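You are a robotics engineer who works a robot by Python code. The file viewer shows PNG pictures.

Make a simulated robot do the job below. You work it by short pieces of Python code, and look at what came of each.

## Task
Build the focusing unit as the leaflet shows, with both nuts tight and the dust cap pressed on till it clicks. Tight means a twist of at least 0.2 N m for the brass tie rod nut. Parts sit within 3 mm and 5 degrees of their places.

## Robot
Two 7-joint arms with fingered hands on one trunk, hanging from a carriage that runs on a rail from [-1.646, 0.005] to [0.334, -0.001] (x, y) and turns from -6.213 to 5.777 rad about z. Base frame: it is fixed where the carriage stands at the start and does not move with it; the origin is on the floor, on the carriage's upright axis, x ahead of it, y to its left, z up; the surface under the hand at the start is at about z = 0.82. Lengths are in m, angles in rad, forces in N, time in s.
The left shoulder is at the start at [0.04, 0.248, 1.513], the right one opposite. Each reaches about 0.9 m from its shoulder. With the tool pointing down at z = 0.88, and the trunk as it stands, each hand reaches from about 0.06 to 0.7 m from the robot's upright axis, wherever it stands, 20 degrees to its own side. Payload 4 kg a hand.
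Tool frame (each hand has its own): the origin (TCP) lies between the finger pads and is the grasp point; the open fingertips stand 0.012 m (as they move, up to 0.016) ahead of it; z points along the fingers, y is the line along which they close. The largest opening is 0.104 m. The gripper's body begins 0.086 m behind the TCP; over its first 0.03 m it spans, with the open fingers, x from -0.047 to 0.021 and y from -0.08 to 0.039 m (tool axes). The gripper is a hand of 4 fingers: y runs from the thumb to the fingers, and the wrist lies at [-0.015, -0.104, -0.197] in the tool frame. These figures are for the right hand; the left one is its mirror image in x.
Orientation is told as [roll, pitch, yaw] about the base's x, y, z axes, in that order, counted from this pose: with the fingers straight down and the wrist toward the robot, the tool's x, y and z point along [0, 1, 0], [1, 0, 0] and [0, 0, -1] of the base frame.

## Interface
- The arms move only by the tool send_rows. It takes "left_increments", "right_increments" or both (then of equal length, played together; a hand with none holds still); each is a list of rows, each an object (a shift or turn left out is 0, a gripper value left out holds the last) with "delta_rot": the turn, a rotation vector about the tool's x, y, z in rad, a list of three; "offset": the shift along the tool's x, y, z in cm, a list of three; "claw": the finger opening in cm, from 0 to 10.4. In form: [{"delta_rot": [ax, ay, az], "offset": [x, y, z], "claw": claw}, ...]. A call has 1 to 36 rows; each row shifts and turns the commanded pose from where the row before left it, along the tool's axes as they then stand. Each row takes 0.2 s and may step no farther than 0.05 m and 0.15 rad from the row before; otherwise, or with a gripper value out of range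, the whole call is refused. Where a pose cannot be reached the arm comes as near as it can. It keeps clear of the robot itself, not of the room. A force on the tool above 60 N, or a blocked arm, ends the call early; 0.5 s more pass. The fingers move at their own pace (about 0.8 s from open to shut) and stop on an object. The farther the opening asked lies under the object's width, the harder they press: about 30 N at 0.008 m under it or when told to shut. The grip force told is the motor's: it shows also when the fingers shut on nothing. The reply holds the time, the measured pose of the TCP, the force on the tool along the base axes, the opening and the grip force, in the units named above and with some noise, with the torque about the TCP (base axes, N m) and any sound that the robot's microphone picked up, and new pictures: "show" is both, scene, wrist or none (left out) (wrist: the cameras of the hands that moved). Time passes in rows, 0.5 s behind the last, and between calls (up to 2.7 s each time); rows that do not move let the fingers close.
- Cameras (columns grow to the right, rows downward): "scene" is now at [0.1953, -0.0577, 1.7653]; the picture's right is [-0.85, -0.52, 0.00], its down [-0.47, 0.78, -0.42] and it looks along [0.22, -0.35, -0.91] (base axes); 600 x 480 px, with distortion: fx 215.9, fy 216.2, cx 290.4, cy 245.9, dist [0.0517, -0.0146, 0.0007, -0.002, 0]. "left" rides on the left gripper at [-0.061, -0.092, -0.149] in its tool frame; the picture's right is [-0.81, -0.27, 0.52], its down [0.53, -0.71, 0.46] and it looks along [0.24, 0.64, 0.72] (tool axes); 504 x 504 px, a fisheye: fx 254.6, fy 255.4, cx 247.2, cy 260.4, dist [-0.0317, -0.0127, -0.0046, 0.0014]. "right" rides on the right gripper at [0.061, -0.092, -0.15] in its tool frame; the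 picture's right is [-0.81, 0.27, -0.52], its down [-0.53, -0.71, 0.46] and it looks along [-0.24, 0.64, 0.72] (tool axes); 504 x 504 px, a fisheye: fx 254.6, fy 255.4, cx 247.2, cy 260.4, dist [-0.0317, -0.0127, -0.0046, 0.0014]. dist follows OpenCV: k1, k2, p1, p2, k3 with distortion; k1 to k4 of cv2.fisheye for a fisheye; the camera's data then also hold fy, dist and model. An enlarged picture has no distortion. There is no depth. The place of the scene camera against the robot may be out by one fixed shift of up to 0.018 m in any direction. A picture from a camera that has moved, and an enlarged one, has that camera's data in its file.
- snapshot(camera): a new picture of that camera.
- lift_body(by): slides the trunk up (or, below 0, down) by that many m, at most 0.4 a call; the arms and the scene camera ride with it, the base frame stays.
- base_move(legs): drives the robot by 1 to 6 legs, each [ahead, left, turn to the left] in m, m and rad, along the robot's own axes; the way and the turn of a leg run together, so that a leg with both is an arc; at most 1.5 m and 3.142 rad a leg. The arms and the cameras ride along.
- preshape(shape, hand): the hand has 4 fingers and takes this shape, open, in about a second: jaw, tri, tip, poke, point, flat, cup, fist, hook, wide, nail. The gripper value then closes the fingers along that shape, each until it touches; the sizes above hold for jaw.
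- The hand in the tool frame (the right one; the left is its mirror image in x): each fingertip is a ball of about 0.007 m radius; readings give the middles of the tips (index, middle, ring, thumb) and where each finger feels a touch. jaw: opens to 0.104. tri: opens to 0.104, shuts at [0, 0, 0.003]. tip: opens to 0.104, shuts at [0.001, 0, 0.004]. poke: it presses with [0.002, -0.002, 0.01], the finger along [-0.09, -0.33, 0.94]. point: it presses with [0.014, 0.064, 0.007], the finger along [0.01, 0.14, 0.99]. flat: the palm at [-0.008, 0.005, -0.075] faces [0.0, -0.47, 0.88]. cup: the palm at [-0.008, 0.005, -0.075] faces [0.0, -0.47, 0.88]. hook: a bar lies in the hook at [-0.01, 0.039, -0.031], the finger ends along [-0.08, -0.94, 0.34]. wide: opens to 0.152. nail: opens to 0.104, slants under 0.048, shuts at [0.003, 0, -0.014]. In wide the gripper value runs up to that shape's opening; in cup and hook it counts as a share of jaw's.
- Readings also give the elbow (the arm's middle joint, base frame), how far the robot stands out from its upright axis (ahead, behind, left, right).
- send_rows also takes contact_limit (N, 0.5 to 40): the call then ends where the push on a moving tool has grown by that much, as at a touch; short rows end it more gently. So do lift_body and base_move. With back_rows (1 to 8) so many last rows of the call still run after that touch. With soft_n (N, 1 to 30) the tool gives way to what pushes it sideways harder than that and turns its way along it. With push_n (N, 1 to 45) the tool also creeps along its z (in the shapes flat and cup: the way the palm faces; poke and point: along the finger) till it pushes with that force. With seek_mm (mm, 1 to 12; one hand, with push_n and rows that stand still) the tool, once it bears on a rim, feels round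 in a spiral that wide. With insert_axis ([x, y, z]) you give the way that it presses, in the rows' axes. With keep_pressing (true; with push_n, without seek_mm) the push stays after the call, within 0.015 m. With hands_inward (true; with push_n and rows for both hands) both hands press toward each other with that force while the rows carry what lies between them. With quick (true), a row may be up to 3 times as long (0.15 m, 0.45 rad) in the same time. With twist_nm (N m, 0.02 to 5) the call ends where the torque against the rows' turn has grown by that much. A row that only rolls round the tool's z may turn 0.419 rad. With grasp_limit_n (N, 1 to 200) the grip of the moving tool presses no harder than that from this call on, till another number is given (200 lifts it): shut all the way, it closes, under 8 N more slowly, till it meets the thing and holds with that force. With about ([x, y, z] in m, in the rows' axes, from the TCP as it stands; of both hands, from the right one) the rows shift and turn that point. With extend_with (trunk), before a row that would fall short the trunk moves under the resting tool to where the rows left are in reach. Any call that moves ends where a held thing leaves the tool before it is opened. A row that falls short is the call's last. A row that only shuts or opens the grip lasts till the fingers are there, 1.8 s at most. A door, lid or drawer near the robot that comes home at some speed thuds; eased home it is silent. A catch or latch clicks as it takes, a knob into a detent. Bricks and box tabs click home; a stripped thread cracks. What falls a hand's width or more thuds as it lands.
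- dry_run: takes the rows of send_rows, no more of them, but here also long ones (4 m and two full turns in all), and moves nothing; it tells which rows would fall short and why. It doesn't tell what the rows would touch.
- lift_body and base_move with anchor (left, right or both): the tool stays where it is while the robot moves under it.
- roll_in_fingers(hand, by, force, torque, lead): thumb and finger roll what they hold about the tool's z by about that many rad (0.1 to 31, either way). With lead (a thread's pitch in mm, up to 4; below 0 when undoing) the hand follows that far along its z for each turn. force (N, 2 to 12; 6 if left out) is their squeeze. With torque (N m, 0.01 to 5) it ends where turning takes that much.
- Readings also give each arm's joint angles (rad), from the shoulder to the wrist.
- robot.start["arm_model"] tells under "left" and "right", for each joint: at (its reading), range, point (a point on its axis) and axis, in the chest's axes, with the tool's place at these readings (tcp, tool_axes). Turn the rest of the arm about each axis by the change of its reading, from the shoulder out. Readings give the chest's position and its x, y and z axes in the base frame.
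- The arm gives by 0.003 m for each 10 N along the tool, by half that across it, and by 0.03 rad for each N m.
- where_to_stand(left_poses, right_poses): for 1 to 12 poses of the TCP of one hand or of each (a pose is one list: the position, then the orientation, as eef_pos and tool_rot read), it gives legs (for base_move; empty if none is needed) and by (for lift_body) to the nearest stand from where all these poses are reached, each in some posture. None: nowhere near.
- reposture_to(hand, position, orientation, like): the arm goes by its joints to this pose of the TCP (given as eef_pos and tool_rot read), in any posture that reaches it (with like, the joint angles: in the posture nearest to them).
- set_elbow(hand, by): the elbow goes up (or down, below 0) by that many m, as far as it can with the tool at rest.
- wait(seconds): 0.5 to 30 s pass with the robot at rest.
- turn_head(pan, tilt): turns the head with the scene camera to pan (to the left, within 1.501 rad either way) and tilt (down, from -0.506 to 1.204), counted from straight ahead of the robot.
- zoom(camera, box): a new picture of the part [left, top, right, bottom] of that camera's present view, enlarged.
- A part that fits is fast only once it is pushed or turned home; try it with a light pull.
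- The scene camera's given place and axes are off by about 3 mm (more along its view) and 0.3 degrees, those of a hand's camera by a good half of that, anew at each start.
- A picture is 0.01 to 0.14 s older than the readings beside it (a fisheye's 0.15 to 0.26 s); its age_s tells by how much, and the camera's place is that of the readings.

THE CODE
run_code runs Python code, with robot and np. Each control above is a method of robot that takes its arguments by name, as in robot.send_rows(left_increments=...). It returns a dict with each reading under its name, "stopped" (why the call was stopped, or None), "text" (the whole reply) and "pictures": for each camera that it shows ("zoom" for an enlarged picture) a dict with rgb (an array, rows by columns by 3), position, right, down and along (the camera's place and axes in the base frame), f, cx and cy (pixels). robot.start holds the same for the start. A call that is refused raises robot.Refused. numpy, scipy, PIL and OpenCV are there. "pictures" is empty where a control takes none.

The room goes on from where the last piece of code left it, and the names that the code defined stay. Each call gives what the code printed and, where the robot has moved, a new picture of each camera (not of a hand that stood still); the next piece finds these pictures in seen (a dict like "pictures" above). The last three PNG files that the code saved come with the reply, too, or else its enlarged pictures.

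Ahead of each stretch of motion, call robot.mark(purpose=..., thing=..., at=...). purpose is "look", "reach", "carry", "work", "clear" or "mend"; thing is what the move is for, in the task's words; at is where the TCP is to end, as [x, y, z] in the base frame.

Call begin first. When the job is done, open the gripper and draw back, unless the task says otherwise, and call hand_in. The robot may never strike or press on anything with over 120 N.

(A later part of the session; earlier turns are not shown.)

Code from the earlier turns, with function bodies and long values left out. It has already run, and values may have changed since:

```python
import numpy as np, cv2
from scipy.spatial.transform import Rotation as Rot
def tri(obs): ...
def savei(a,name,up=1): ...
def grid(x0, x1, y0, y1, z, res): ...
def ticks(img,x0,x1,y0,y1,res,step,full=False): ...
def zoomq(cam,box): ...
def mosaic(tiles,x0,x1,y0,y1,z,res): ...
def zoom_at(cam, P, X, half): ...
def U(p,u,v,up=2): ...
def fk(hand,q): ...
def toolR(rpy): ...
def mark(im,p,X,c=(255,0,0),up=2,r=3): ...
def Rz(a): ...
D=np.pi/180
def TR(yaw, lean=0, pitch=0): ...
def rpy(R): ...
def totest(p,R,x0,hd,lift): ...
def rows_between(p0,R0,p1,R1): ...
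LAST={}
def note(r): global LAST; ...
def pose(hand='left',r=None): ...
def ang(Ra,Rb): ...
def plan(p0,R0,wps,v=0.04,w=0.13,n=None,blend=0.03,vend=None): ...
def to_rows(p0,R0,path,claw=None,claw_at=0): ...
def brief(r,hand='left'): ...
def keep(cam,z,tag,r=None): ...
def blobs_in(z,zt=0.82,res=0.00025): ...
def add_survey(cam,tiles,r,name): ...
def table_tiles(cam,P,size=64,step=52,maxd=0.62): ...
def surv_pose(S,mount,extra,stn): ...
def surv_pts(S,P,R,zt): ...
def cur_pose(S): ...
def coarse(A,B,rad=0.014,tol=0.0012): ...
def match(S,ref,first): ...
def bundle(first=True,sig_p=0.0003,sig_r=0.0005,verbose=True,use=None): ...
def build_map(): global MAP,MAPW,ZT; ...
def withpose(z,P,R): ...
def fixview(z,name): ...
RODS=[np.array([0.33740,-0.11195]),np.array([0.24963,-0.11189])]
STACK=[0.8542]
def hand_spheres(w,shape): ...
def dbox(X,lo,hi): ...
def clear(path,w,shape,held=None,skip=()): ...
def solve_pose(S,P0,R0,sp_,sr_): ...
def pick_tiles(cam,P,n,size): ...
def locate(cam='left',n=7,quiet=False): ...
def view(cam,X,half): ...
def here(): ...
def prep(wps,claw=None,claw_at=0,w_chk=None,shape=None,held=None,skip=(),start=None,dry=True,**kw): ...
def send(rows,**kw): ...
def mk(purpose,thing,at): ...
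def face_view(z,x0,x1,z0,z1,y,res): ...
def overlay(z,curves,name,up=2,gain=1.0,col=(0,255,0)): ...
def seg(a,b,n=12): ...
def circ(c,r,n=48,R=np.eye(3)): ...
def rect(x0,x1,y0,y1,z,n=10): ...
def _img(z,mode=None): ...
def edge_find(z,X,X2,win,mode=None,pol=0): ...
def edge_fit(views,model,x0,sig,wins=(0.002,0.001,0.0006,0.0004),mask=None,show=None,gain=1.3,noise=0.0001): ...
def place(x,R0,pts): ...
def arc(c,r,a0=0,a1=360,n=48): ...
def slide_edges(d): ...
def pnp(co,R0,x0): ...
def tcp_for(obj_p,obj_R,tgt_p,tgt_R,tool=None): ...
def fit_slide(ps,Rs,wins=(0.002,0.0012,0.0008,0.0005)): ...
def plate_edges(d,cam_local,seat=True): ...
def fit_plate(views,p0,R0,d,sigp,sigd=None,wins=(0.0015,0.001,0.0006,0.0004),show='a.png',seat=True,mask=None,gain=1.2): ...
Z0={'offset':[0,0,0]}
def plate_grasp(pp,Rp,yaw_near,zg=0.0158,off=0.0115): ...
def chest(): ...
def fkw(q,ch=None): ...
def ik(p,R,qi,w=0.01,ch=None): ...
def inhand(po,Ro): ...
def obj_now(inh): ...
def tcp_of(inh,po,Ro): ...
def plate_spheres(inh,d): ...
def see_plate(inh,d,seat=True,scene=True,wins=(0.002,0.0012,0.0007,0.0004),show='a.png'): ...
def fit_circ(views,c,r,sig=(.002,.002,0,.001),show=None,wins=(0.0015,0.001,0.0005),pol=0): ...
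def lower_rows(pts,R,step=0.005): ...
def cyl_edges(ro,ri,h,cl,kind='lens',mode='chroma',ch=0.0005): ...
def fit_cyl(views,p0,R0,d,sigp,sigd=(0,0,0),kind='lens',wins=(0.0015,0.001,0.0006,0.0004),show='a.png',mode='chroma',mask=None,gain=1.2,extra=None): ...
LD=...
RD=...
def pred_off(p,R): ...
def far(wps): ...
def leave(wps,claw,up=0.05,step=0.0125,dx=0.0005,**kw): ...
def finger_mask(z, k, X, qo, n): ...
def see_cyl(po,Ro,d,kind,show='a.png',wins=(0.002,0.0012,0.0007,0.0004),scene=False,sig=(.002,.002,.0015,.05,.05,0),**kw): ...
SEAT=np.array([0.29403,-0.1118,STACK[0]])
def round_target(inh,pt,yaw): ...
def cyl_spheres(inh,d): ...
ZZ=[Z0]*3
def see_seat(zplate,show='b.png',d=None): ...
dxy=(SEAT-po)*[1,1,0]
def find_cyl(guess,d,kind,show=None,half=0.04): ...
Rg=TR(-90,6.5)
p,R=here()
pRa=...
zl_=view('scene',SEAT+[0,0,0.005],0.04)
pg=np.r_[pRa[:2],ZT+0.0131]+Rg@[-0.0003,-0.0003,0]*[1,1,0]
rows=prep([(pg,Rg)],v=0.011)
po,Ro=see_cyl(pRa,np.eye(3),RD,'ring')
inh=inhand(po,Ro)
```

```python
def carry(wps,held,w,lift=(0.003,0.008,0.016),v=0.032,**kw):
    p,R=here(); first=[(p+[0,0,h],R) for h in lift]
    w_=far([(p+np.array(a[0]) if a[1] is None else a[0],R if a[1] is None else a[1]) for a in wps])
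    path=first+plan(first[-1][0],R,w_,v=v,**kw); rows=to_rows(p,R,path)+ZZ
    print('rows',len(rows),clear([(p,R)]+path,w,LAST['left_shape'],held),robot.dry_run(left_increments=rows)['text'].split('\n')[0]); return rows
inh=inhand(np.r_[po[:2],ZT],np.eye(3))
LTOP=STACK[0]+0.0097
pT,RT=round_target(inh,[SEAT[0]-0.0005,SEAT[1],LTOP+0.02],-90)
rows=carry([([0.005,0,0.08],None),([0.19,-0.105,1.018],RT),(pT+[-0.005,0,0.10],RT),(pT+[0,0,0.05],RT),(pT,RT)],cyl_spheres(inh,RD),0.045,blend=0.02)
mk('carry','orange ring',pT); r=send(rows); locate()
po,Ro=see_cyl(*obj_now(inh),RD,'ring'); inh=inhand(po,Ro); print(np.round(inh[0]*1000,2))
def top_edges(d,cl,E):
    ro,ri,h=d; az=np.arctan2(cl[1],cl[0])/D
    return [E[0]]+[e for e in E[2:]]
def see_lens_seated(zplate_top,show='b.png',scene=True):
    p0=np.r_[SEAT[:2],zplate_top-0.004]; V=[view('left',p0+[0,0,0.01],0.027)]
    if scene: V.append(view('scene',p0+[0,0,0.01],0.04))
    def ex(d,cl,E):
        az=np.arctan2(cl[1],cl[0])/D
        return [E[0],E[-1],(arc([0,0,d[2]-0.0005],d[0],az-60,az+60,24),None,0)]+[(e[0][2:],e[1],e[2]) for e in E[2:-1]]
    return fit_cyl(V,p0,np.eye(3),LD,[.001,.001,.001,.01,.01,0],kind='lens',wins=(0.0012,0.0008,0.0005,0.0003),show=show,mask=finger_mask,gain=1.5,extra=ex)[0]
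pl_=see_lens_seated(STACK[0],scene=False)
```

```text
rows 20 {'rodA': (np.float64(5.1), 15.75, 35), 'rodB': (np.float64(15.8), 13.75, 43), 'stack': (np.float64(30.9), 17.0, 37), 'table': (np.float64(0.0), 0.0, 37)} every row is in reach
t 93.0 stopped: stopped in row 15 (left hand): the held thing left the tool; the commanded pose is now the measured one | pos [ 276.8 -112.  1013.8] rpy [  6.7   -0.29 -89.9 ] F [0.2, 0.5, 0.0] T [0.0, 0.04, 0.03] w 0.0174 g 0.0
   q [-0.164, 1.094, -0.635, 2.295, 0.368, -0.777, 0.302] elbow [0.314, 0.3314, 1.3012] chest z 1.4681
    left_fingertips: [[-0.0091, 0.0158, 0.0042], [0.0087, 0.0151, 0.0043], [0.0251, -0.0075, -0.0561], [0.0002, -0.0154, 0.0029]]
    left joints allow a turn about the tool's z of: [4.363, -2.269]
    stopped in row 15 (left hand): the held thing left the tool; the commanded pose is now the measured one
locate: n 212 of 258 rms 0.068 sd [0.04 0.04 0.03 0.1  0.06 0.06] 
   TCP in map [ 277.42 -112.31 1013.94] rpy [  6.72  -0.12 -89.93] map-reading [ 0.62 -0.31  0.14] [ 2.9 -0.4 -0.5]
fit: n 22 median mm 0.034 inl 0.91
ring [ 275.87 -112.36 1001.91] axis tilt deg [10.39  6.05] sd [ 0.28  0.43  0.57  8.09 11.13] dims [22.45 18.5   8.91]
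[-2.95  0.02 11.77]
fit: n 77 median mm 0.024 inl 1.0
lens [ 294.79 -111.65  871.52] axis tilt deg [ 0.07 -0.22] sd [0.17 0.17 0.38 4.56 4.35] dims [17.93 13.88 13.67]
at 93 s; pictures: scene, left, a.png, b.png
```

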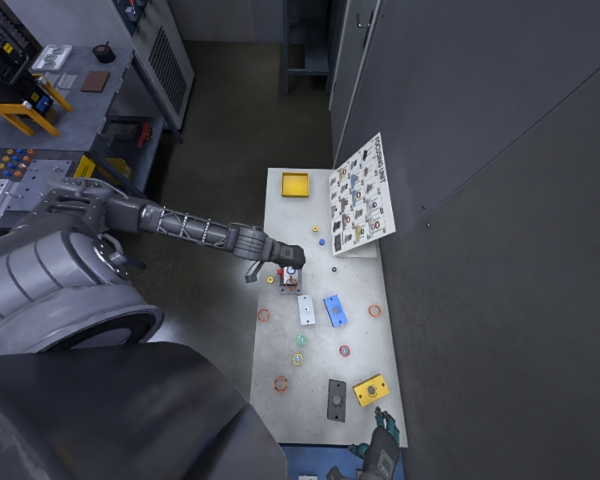

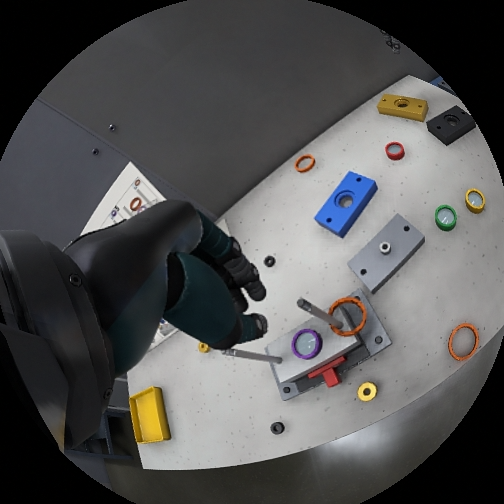

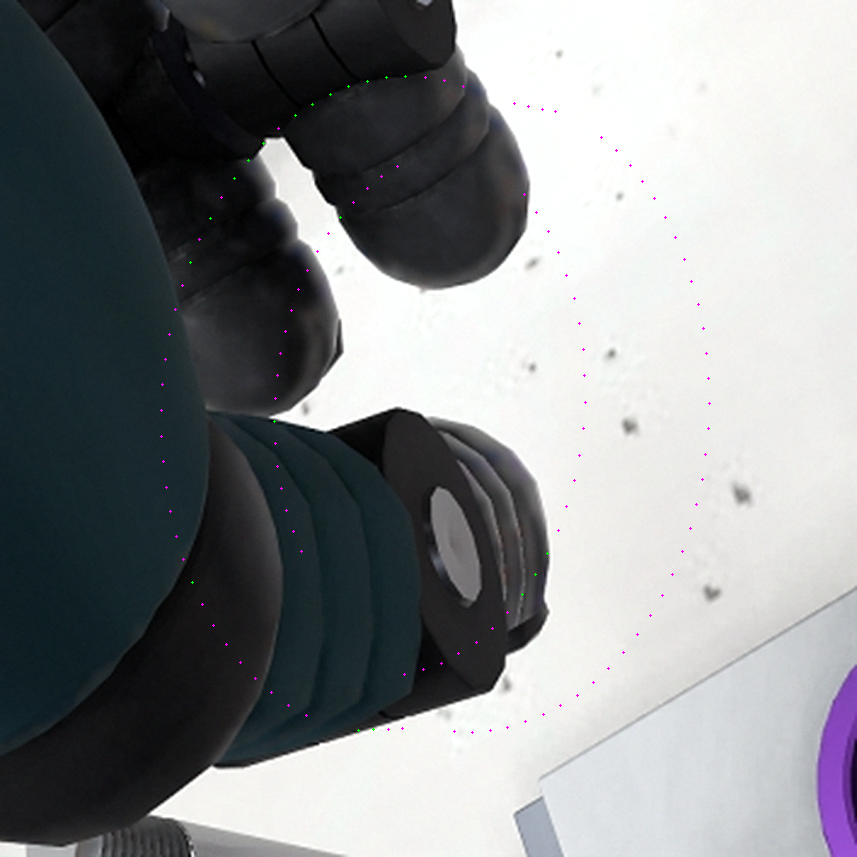

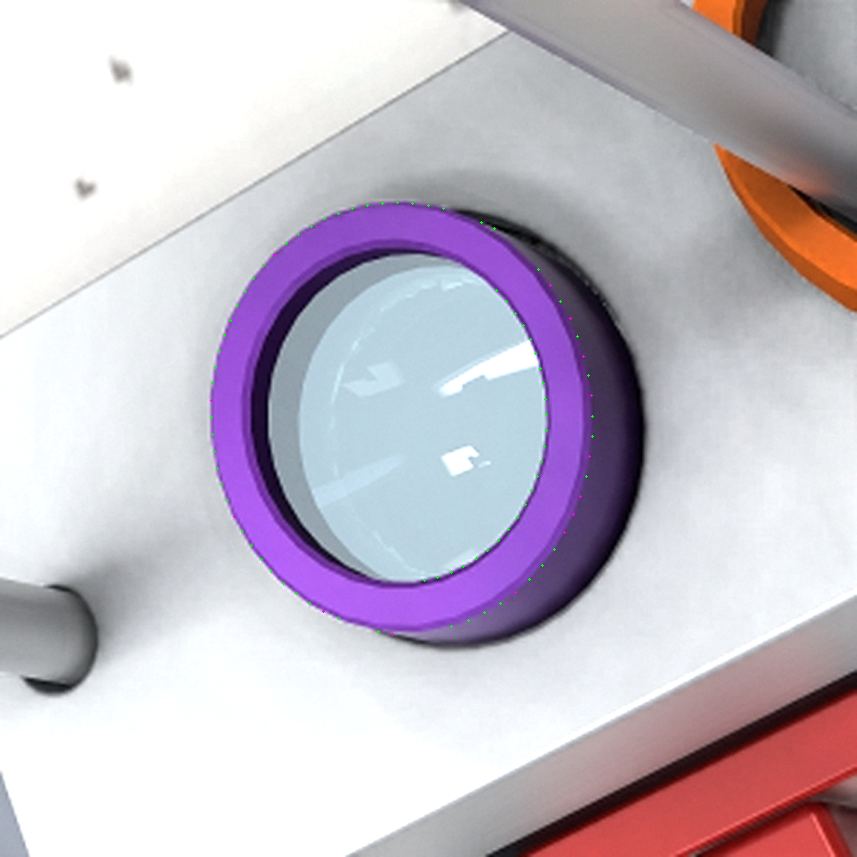

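```python
print(LAST['text'][:300])
note(robot.wait(seconds=0.5)); locate(); locate('scene',n=4)
za=view('left',[0.24,-0.112,0.872],0.04); zb=view('scene',[0.245,-0.112,0.872],0.045)
savei(za['rgb'],'a.png',1.7); savei(zb['rgb'],'b.png',1.7)
```

```text
time_s: 93.0
left_eef_pos: [0.2768, -0.112, 1.0138]
left_tool_rot: [0.117, -0.005, -1.569]
left_force: [0.2, 0.5, 0.0]
left_torque: [0.0, 0.04, 0.03]
left_width: 0.0174
left_gripper_force: 0.0
left_shape: tri
left_fingertips: [[-0.0091, 0.0158, 0.0042], [0.0087, 0.0151, 0.0043], [0.0251, -0.0075, -0
locate: n 218 of 265 rms 0.068 sd [0.04 0.04 0.03 0.1  0.06 0.05] 
   TCP in map [ 277.25 -112.38 1013.86] rpy [  6.73  -0.13 -89.93] map-reading [ 0.95 -0.28  0.26] [ 2.8 -0.4 -0.6]
locate scene n 253 of 280 rms 0.093 [ 1.8  4.7 -7.3 -4.8  0.5 -4.3]
at 94 s; pictures: scene, left, a.png, b.png
```

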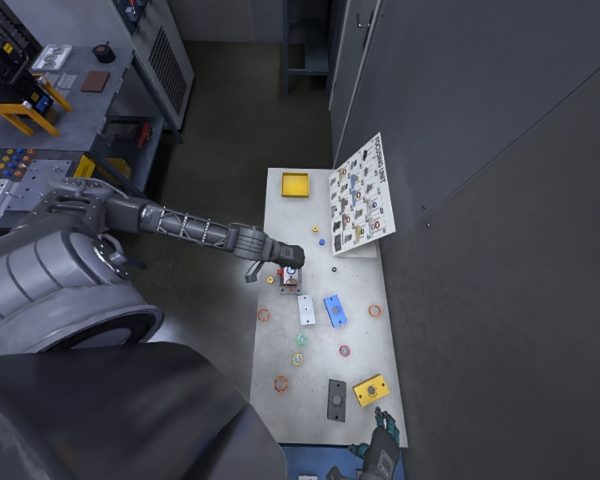

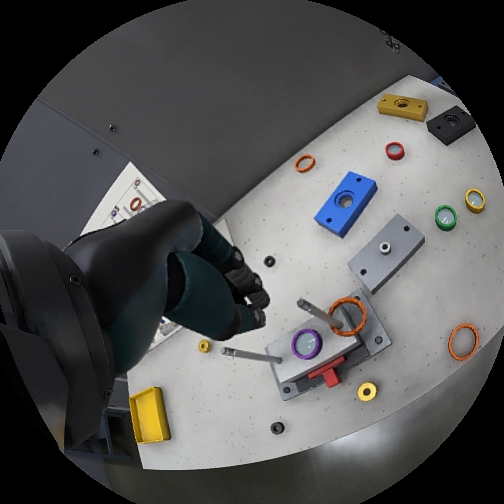

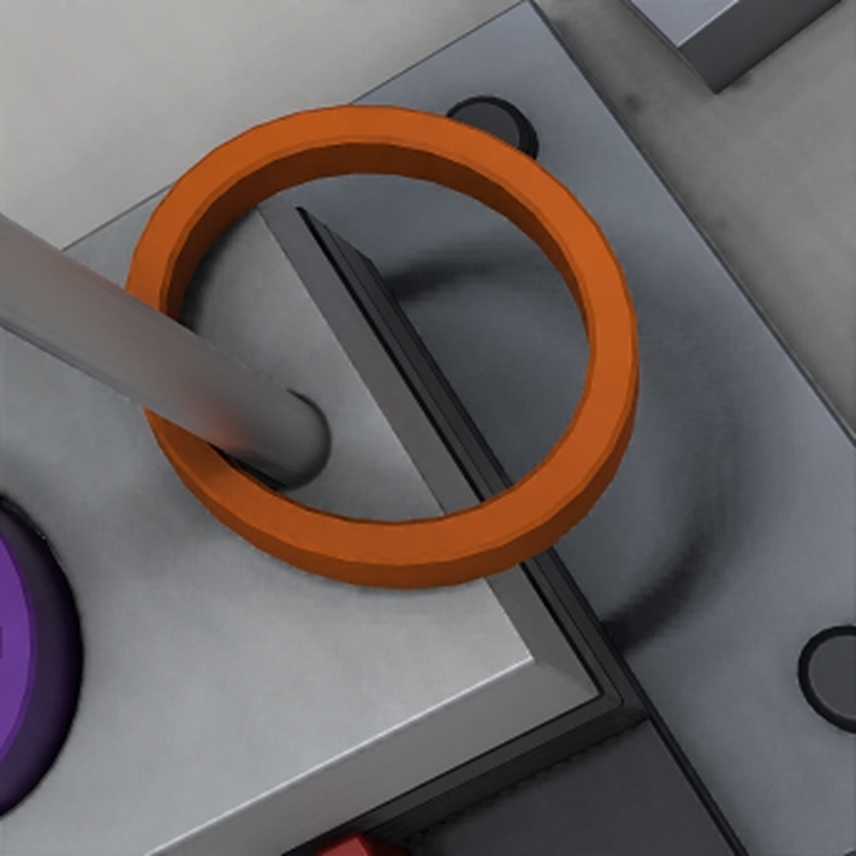

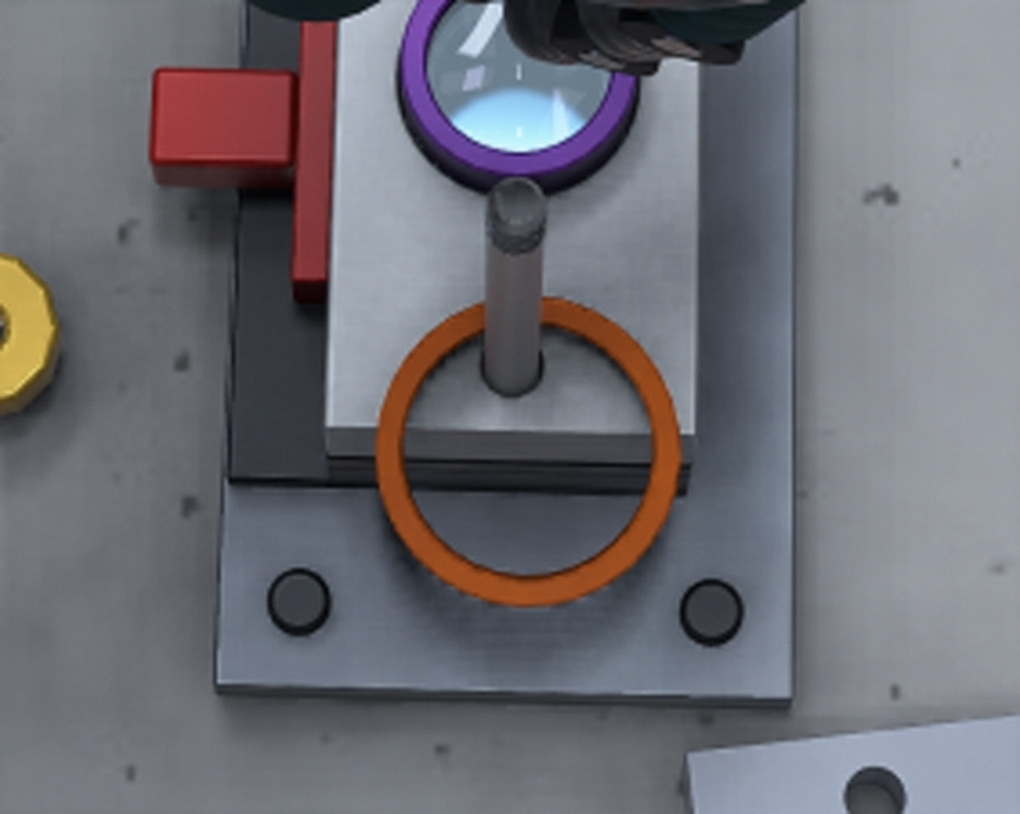

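```python
R0_=Rot.from_euler('y',-14*D).as_matrix()
X1,e=tri([U(za,382,333,1.7),U(zb,528,452,1.7)]); print(X1,e)
pRf,RRf,_=fit_cyl([za,zb],X1-R0_@[0,0,RD[2]],R0_,RD,[.002,.002,.002,.1,.1,0],kind='ring',wins=(0.002,0.0015,0.001,0.0006,0.0004),show='a.png')
gp=pRf+RRf@[0,0,0.0058]; print('grip point',gp,'dist to plate edge',np.hypot(gp[0]-0.2405,gp[2]-STACK[0]),'to rod',gp[:2]-RODS[1])
```

```text
[ 0.23641276 -0.11462009  0.8800096 ] [0.0003318849141929664, 0.00033188491419295507]
fit: n 207 median mm 0.046 inl 0.99
ring [ 238.21 -114.58  875.31] axis tilt deg [-14.75   0.  ] sd [0.02 0.03 0.09 2.73 3.53] dims [22.45 18.5   8.91]
grip point [ 0.23671302 -0.11457939  0.88091351] dist to plate edge 0.006073813649565762 to rod [-0.01291698 -0.00268939]
at 94 s; pictures: a.png
```

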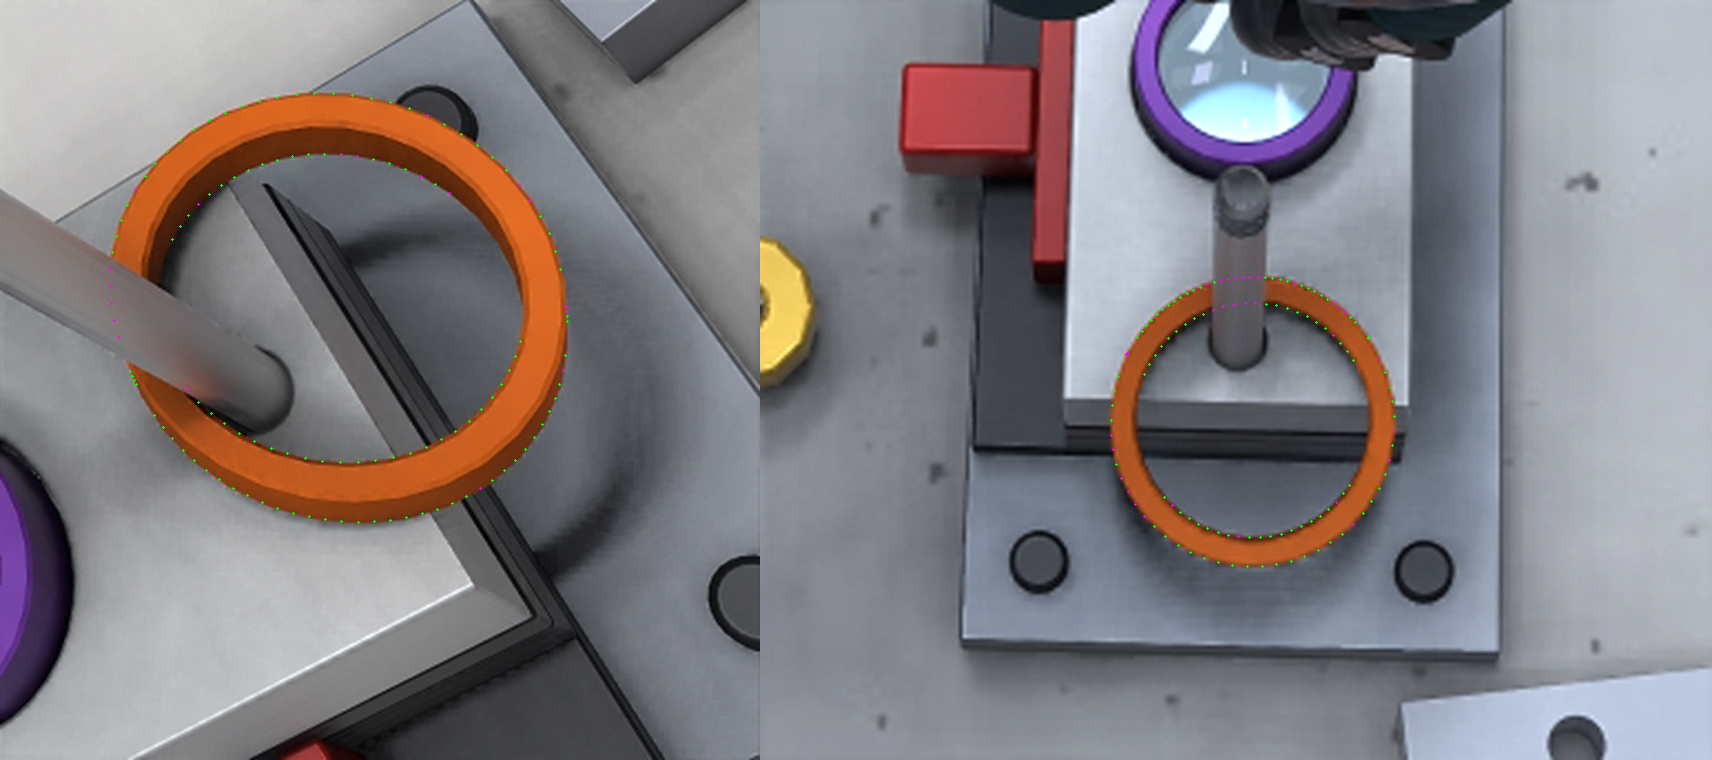

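```python
PAD=np.array([-0.0004,0,0.0042])
Rg=RRf@TR(-86,31); gp=pRf+RRf@[-0.0004,0,0.0064]; pg=gp-Rg@PAD; ppre=pg-Rg@[0,0,0.022]+[0,0,0.002]
print(np.round(pg*1000,1),np.round(rpy(Rg)/D,1),clear([(ppre,Rg),(pg,Rg),(pg+[0.002,0,0.11],Rg)],0.056,'tip'))
mk('mend','orange ring fallen round the rod',ppre)
r=note(robot.preshape(shape='tip',hand='left'))
rows=prep(far([([0.205,-0.113,1.005],TR(-88,22)),(ppre+[-0.012,0,0.03],Rg),(ppre,Rg)]),claw=0.057,w_chk=0.08,blend=0.02,v=0.03)
r=send(rows+ZZ); locate(); locate('scene',n=4)
za=view('left',pRf+[0,0,0.005],0.035); zb=view('scene',[0.22,-0.112,0.89],0.06)
pRf2,RRf2,_=fit_cyl([za],pRf,RRf,RD,[.001,.001,.001,.03,.03,0],kind='ring',mask=finger_mask,show='a.png'); savei(zb['rgb'],'b.png',1.5)
```

```text
[ 233.4 -114.7  884.6] [ 45.9  -1.  -86.1] {'rodB': (np.float64(9.8), 1.25, 34), 'stack': (np.float64(4.0), 1.0, 25)}
rows 8 clear {'rodB': (np.float64(25.0), 8.0, 34), 'stack': (np.float64(30.4), 8.0, 29)} every row is in reach
t 97.9 stopped: None | pos [ 215.1 -115.5  902.2] rpy [ 46.01  -0.8  -86.17] F [-0.2, 0.2, -0.2] T [0.02, 0.02, -0.05] w 0.0556 g 0.1
   q [-0.33, 0.543, -0.934, 1.881, -1.045, -1.012, 0.567] elbow [0.1631, 0.296, 1.186] chest z 1.4683
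    left_mean force: [0.24, -0.23, 0.09]
    left_fingertips: [[-0.0002, 0.0353, 0.004], [0.0089, -0.0037, -0.0462], [0.0244, -0.0075, -0.0552], [0.0002, -0.0358, 0.0034]]
    left joints allow a turn about the tool's z of: [4.014, -2.094]
locate: n 118 of 132 rms 0.119 sd [0.03 0.03 0.02 0.06 0.06 0.09] 
   TCP in map [ 216.45 -115.64  903.38] rpy [ 45.99  -0.77 -86.11] map-reading [ 1.35 -0.14  1.18] [0.6 0.3 1.1]
locate scene n 262 of 288 rms 0.093 [ 1.9  4.6 -7.3 -4.7  0.6 -4.3]
fit: n 99 median mm 0.023 inl 0.99
ring [ 238.04 -114.3   875.83] axis tilt deg [-14.73  -0.21] sd [0.23 0.12 0.11 2.17 1.59] dims [22.45 18.5   8.91]
at 98 s; pictures: scene, left, a.png, b.png
```

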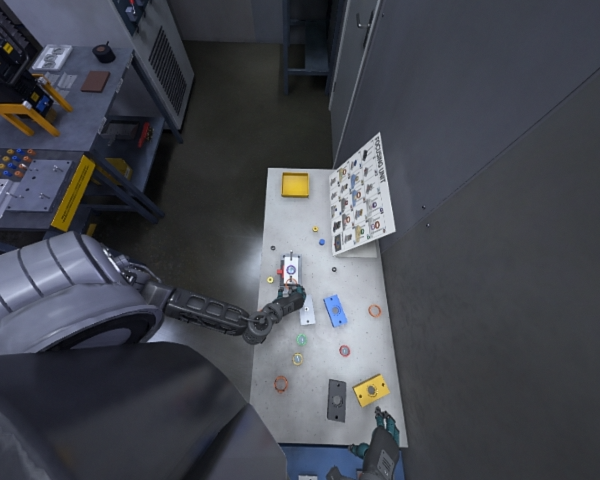

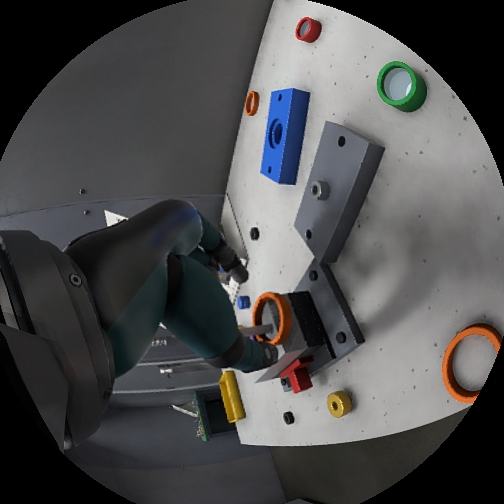

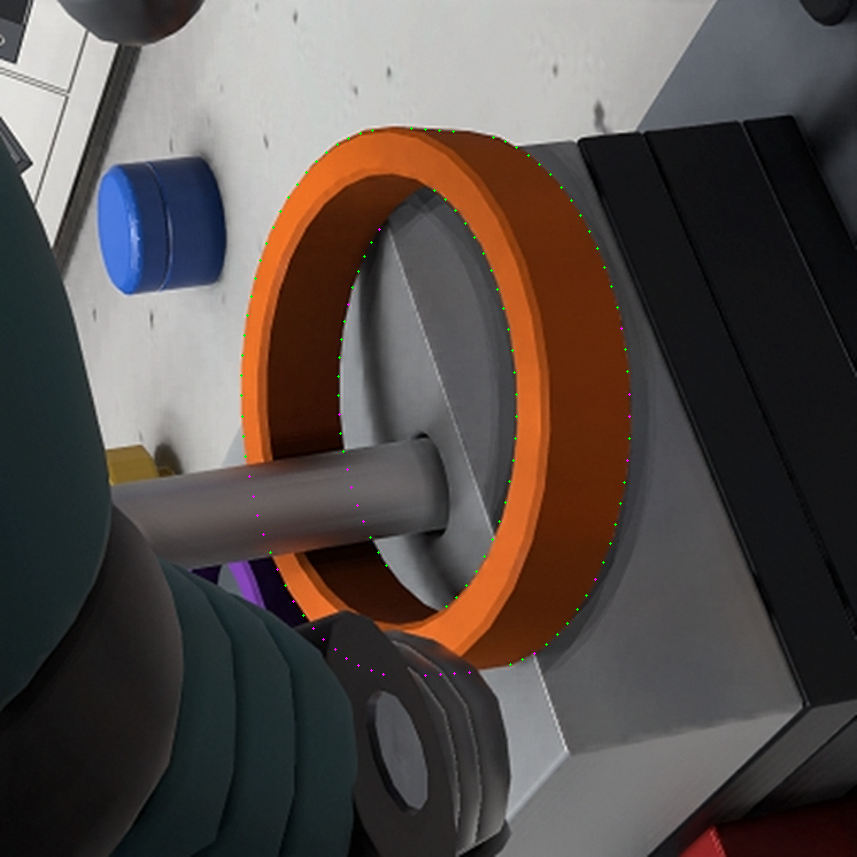

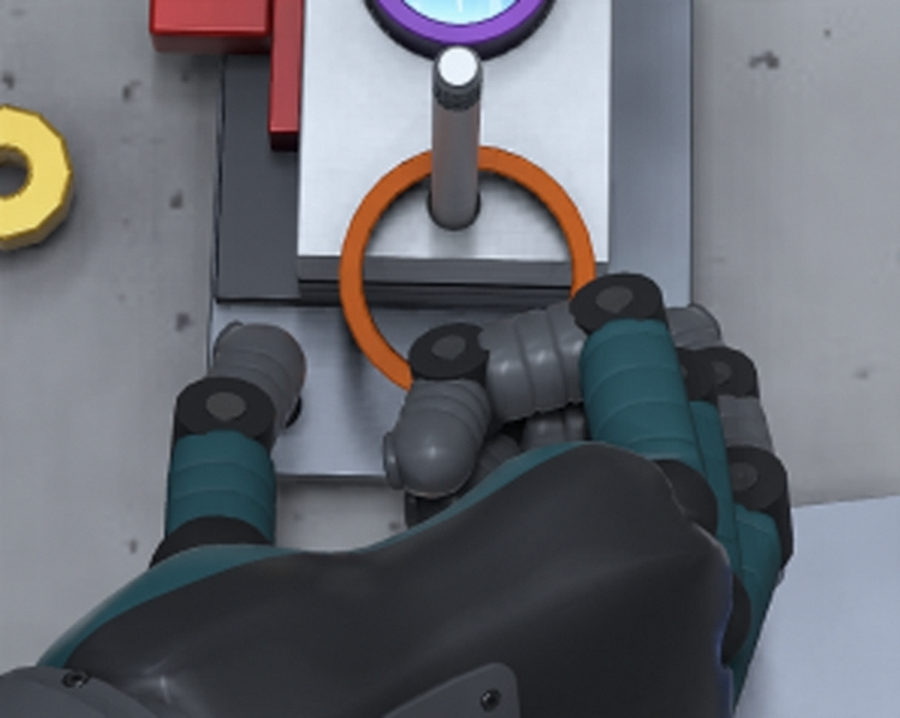

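```python
pRf=(pRf+pRf2)/2; gp=pRf+RRf@[-0.0003,0,0.0060]; pg=gp-Rg@PAD
rows=prep([(pg,Rg)],v=0.007)
mk('mend','orange ring fallen round the rod',pg); r=send(rows+[Z0,{'claw':0.0},Z0,Z0],grasp_limit_n=8); locate()
po,Ro=see_cyl(pRf,RRf,RD,'ring',wins=(0.003,0.002,0.0012,0.0007,0.0004)); inh=inhand(po,Ro); print(np.round(inh[0]*1000,2),'pad in ring frame',np.round(inh[1].T@(PAD-inh[0])*1000,2))
```

```text
rows 6 clear {'rodB': (np.float64(10.0), 6.0, 34), 'stack': (np.float64(3.8), 6.0, 25)} every row is in reach
t 100.8 stopped: None | pos [ 232.6 -113.8  882.4] rpy [ 45.89  -1.38 -86.23] F [0.0, -0.8, 0.1] T [-0.01, -0.05, -0.02] w 0.0392 g 7.9
   q [-0.307, 0.55, -0.918, 1.813, -1.056, -0.96, 0.628] elbow [0.1709, 0.2926, 1.1872] chest z 1.4683
    left_mean force: [-0.43, -0.4, 0.77]
    left_fingertips: [[0.0002, 0.0263, 0.0042], [0.0089, -0.0037, -0.0524], [0.0252, -0.0071, -0.0606], [-0.0007, -0.0277, 0.0033]]
    left_touch: [[-0.0014, 0.0226, 0.0039], -, -, [0.0004, -0.0232, 0.0038]]
    left joints allow a turn about the tool's z of: [4.014, -2.094]
locate: n 52 of 61 rms 0.064 sd [0.04 0.04 0.04 0.07 0.13 0.13] 
   TCP in map [ 233.99 -114.58  884.51] rpy [ 45.93  -1.27 -86.14] map-reading [ 1.39 -0.78  2.11] [ 1.9 -0.5  1.5]
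fit: n 84 median mm 0.05 inl 0.99
ring [ 237.11 -113.63  876.57] axis tilt deg [-12.44  -0.36] sd [0.36 0.23 0.16 2.51 2.01] dims [22.45 18.5   8.91]
[-3.49 -0.91  7.79] pad in ring frame [ 0.66 -0.81  4.71]
at 101 s; pictures: scene, left, a.png
```

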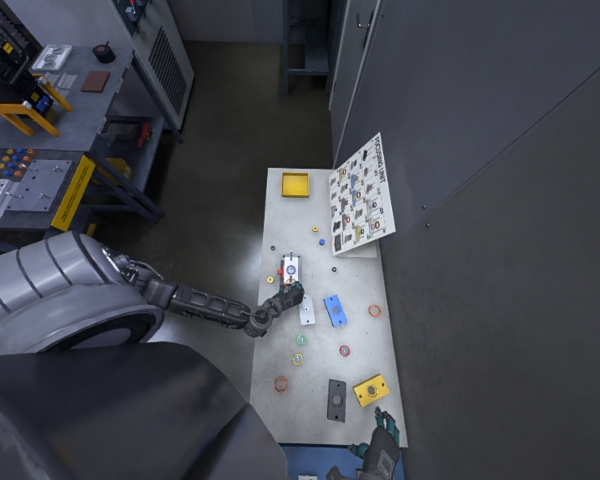

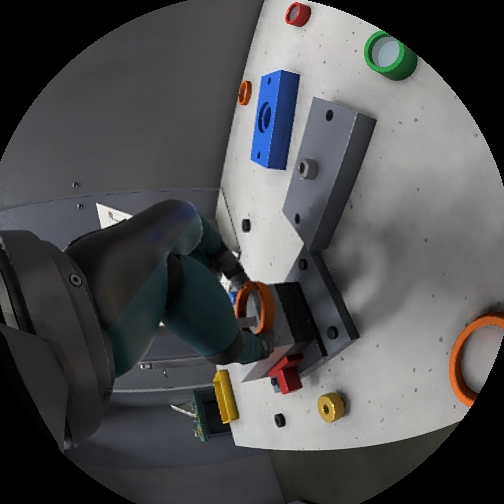

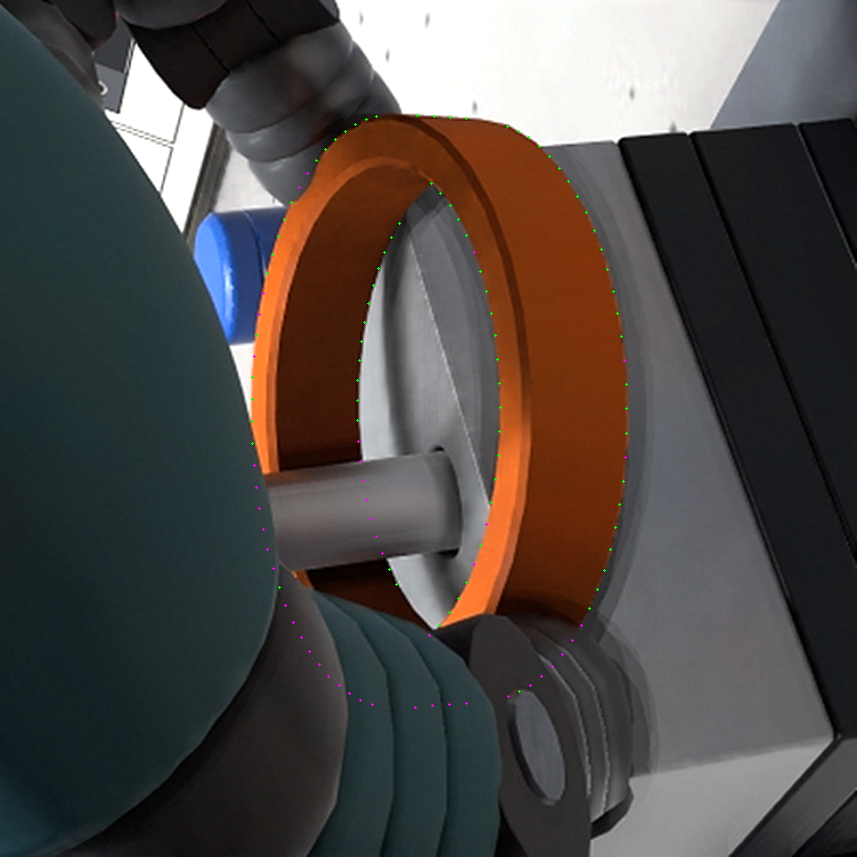

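```python
p,R=here(); pv=np.array([0.168,-0.078,ZT+0.0031+0.004])
pT,RT=round_target(inh,pv,-88); print(np.round(rpy(RT)/D,1))
first=[(p+np.array(d),R) for d in [(0.001,0,0.002),(0.003,0.001,0.007),(0.004,0.0015,0.017),(0.004,0.0015,0.032),(0.004,0.0015,0.05),(0.004,0.0015,0.07),(0.004,0.0015,0.09),(0.004,0.0015,0.108),(0.004,0.0015,0.121)]]
rest=plan(first[-1][0],R,[(p+[0,0.002,0.128],R),(p+[-0.045,0.012,0.125],R),(pT+[0,0,0.05],RT),(pT,RT)],v=0.028,blend=0.012)
path=first+rest; rows=to_rows(p,R,path)+ZZ
print(len(rows),clear([(p,R)]+path,0.045,'tip',cyl_spheres(inh,RD)),robot.dry_run(left_increments=rows)['text'].split('\n')[0])
print(np.round(np.array([a+b@inh[0] for a,b in path]).T*1000))
```

```text
[ 33.4  -0.8 -88.2]
22 {'rodB': (np.float64(-0.9), 0.0, 36), 'stack': (np.float64(1.4), 0.0, 29), 'table': (np.float64(6.4), 19.0, 29)} every row is in reach
[[ 238.  240.  241.  241.  241.  241.  241.  241.  241.  231.  205.  189.
   184.  179.  174.  169.  168.  168.  168.]
 [-114. -113. -112. -112. -112. -112. -112. -112. -112. -110. -104.  -99.
   -94.  -89.  -84.  -79.  -78.  -78.  -78.]
 [ 879.  884.  894.  909.  927.  947.  967.  985.  998. 1003. 1002.  986.
   960.  934.  909.  883.  857.  837.  828.]]
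at 101 s; pictures: scene
```

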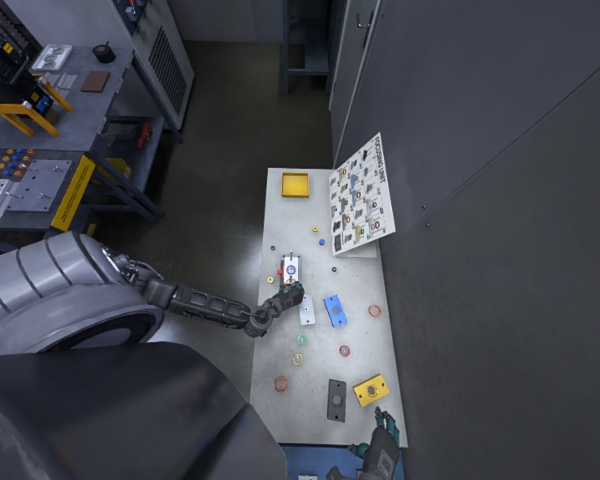

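```python
path=first+[(p+[0.004,0.0015,0.127],R)]+plan(p+[0.004,0.0015,0.127],R,far([(p+[-0.045,0.012,0.127],R),(pT+[0,0,0.05],RT),(pT,RT)]),v=0.028,blend=0.012); rows=to_rows(p,R,path)+ZZ
mk('mend','orange ring off the rod',pT); r=send(rows); locate()
po,Ro=see_cyl(*obj_now(inh),RD,'ring',wins=(0.003,0.002,0.0012,0.0007,0.0004)); inh=inhand(po,Ro); print(np.round(inh[0]*1000,2),'pad in ring frame',np.round(inh[1].T@(PAD-inh[0])*1000,2))
```

```text
t 105.7 stopped: None | pos [164.  -78.  834.8] rpy [ 33.17  -0.97 -88.29] F [0.8, 0.5, 0.5] T [0.03, 0.01, -0.06] w 0.0399 g 3.2
   q [-0.387, 0.564, -0.948, 1.77, -1.026, -0.82, 0.771] elbow [0.1582, 0.3089, 1.1947] chest z 1.4678
    left_mean force: [0.02, -0.16, -0.02]
    left_fingertips: [[0.0002, 0.0263, 0.0042], [0.0091, -0.003, -0.056], [0.0254, -0.0051, -0.0628], [0.0001, -0.0291, 0.0028]]
    left_touch: [[-0.0006, 0.0207, 0.0035], -, -, [-0.0006, -0.0239, 0.0032]]
    left joints allow a turn about the tool's z of: [4.538, -1.92]
locate: n 24 of 25 rms 0.05 sd [0.07 0.14 0.1  0.75 0.34 0.44] 
   TCP in map [166.   -79.07 836.45] rpy [ 33.08  -0.93 -88.16] map-reading [ 2.   -1.07  1.65] [0.6 1.6 2.4]
fit: n 97 median mm 0.031 inl 0.94
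ring [167.48 -78.21 827.28] axis tilt deg [-0.21  0.35] sd [0.26 0.2  0.19 1.95 1.64] dims [22.45 18.5   8.91]
[-3.73 -0.96  8.5 ] pad in ring frame [ 0.53 -0.87  5.43]
at 106 s; pictures: scene, left, a.png
```

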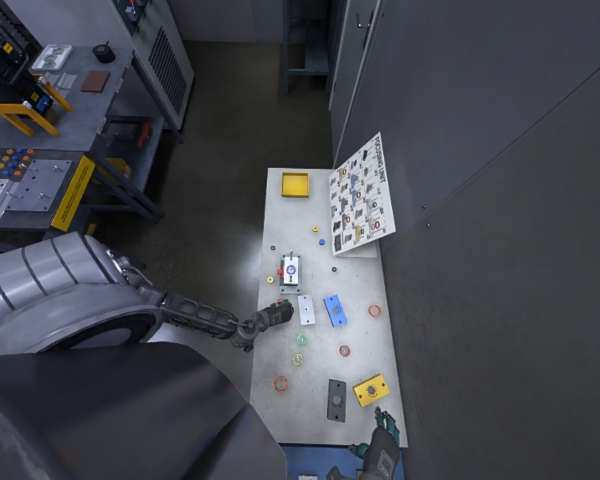

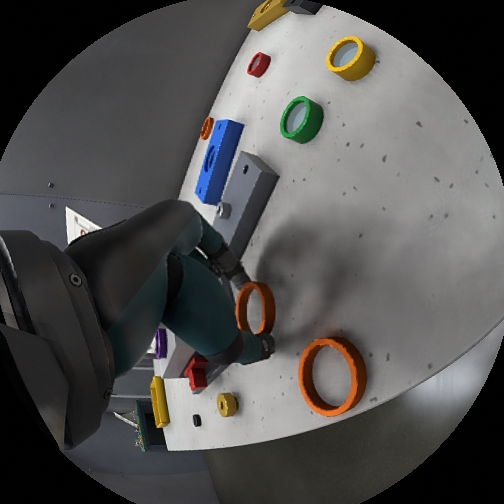

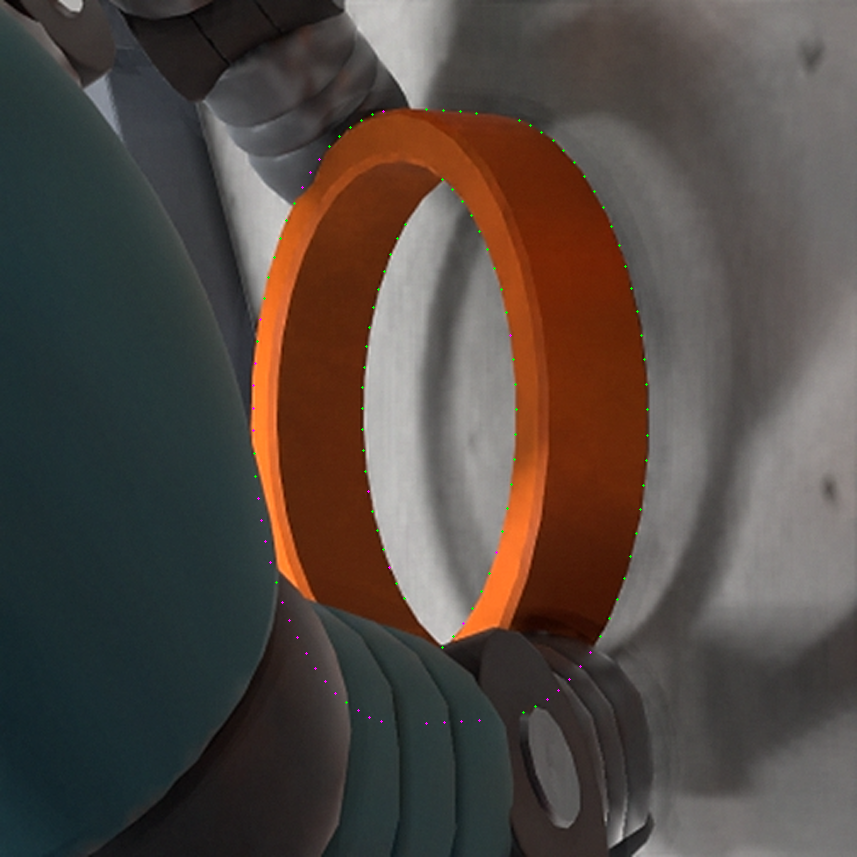

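```python
p,R=here(); padw=p+R@PAD; padT=np.r_[padw[:2],ZT+0.0087]
R1_=TR(-88,33); path=[(padw+(padT-padw)*0.6-R1_@PAD,R1_)]
for lam in [32,28,23,18,13,8,4,1,-1]:
    Rk=TR(-88,lam); path.append((padT-Rk@PAD,Rk))
rows=to_rows(p,R,path)+ZZ
print(clear([(p,R)]+path,0.045,'tip'),robot.dry_run(left_increments=rows)['text'].split('\n')[0])
mk('mend','orange ring swivelled in the pinch',path[-1][0]); r=send(rows); locate()
p,R=here(); Rg_=Rot.from_euler('y',8*D).as_matrix(); g=p+R@PAD-Rg_@[0,0.0,0.0054]+[0,0.0008,0]
po,Ro=see_cyl(g,Rg_,RD,'ring',wins=(0.004,0.003,0.002,0.0012,0.0007,0.0004),sig=(.002,.002,.002,.1,.1,0)); inh=inhand(po,Ro); print(np.round(inh[0]*1000,2),'pad in ring frame',np.round(inh[1].T@(PAD-inh[0])*1000,2),'rel lean',np.round(np.arcsin(inh[1][0,2])/D,1))
```

```text
{'rodB': (np.float64(30.0), 10.0, 21), 'stack': (np.float64(28.0), 10.0, 33), 'table': (np.float64(2.9), 10.0, 29)} every row is in reach
t 108.8 stopped: None | pos [167.8 -77.8 833.3] rpy [ -0.69   0.29 -88.29] F [-0.8, -0.6, 0.7] T [0.0, -0.02, 0.02] w 0.0398 g 3.4
   q [-0.157, 0.834, -1.016, 1.848, -0.124, -0.469, 0.651] elbow [0.2597, 0.3096, 1.23] chest z 1.4677
    left_mean force: [-0.55, -0.13, 0.73]
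    left_fingertips: [[0.0002, 0.0263, 0.0042], [0.0086, -0.0026, -0.0581], [0.0249, -0.0032, -0.0651], [0.0001, -0.0291, 0.0028]]
    left_touch: [[-0.0011, 0.0211, 0.0038], -, -, [0.0004, -0.0228, 0.0028]]
    left joints allow a turn about the tool's z of: [1.047, -1.745]
locate: n 75 of 84 rms 0.055 sd [0.06 0.03 0.04 0.1  0.16 0.1 ] 
   TCP in map [169.75 -79.25 834.06] rpy [ -0.71   0.25 -88.25] map-reading [ 1.95 -1.45  0.76] [-0.6  0.4  0.7]
fit: n 82 median mm 0.027 inl 1.0
ring [167.79 -78.31 825.31] axis tilt deg [11.3   0.16] sd [0.1  0.19 0.29 2.53 2.43] dims [22.45 18.5   8.91]
[-1.83 -0.96  8.79] pad in ring frame [ 0.58 -0.94  4.77] rel lean 10.7
at 109 s; pictures: scene, left, a.png
```

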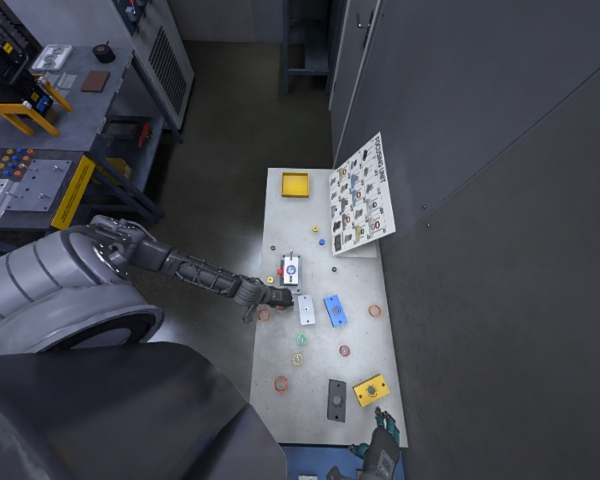

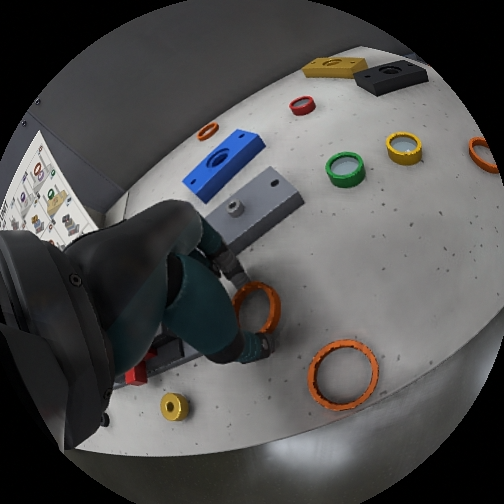

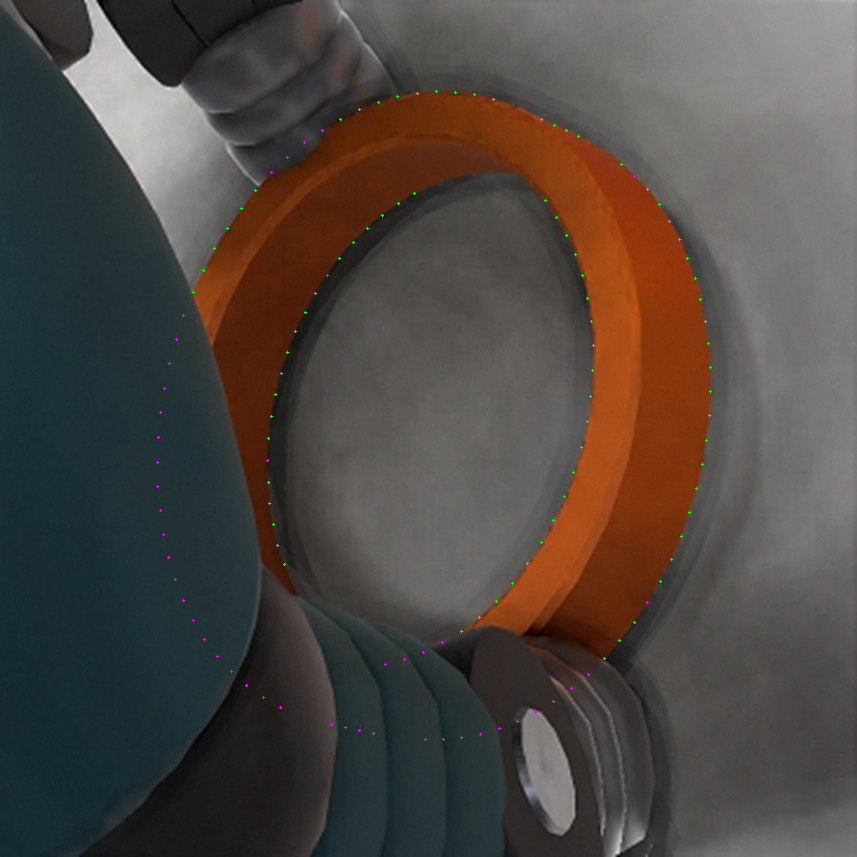

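```python
LTOP=STACK[0]+0.0092
pT,RT=round_target(inh,[0.2945,-0.1116,LTOP+0.022],-81)
rows=carry([([0.002,0,0.08],None),([0.215,-0.10,1.02],RT),(pT+[-0.004,0,0.098],RT),(pT+[0,0,0.05],RT),(pT,RT)],cyl_spheres(inh,RD),0.045,blend=0.02,lift=(0.004,0.012))
print(clear([(pT,RT),(pT-[0,0,0.028],RT)],0.052,'tip'))
mk('carry','orange ring',pT); r=send(rows); locate(); locate('scene',n=4)
po,Ro=see_cyl(*obj_now(inh),RD,'ring'); inh=inhand(po,Ro); print(np.round(inh[0]*1000,2))
pl_=see_lens_seated(STACK[0],scene=False)
```

```text
rows 18 {'rodA': (np.float64(4.6), 13.75, 34), 'rodB': (np.float64(11.5), 15.0, 16), 'stack': (np.float64(27.0), 0.0, 33), 'table': (np.float64(0.9), 0.0, 36)} every row is in reach
{'rodA': (np.float64(5.1), 0.0, 34), 'rodB': (np.float64(-1.0), 1.0, 13), 'stack': (np.float64(3.7), 1.0, 29)}
t 112.9 stopped: None | pos [ 292.9 -109.4  915.2] rpy [ 10.54  -0.17 -80.67] F [-0.5, 0.5, 0.8] T [-0.02, -0.01, -0.01] w 0.0384 g 3.6
   q [-0.073, 0.956, -0.867, 2.023, -0.024, -0.709, 0.618] elbow [0.2981, 0.3076, 1.2614] chest z 1.4667
    left_mean force: [-0.33, 0.05, -0.12]
    left_fingertips: [[-0.0017, 0.0262, 0.004], [0.009, -0.0018, -0.0581], [0.0249, -0.0032, -0.0651], [-0.0001, -0.0276, 0.0027]]
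    left_touch: [[-0.0007, 0.0203, 0.0045], -, -, [0.0003, -0.0235, 0.0024]]
    left joints allow a turn about the tool's z of: [4.363, -2.443]
locate: n 127 of 156 rms 0.117 sd [0.04 0.05 0.04 0.14 0.09 0.09] 
   TCP in map [ 293.34 -111.06  915.83] rpy [ 1.048e+01 -4.000e-02 -8.069e+01] map-reading [ 0.44 -1.66  0.63] [ 2.1  1.5 -0.3]
locate scene n 259 of 287 rms 0.092 [ 1.9  4.5 -7.2 -4.6  0.6 -4.3]
fit: n 83 median mm 0.052 inl 0.99
ring [ 293.13 -110.99  905.73] axis tilt deg [9.93 1.29] sd [0.22 0.22 0.33 3.32 2.37] dims [22.45 18.5   8.91]
[-2.03 -0.11  9.89]
fit: n 60 median mm 0.039 inl 1.0
lens [ 294.71 -111.65  871.38] axis tilt deg [ 0.01 -0.24] sd [0.35 0.26 0.49 4.62 4.65] dims [17.93 13.88 13.67]
at 113 s; pictures: scene, left, a.png, b.png
```

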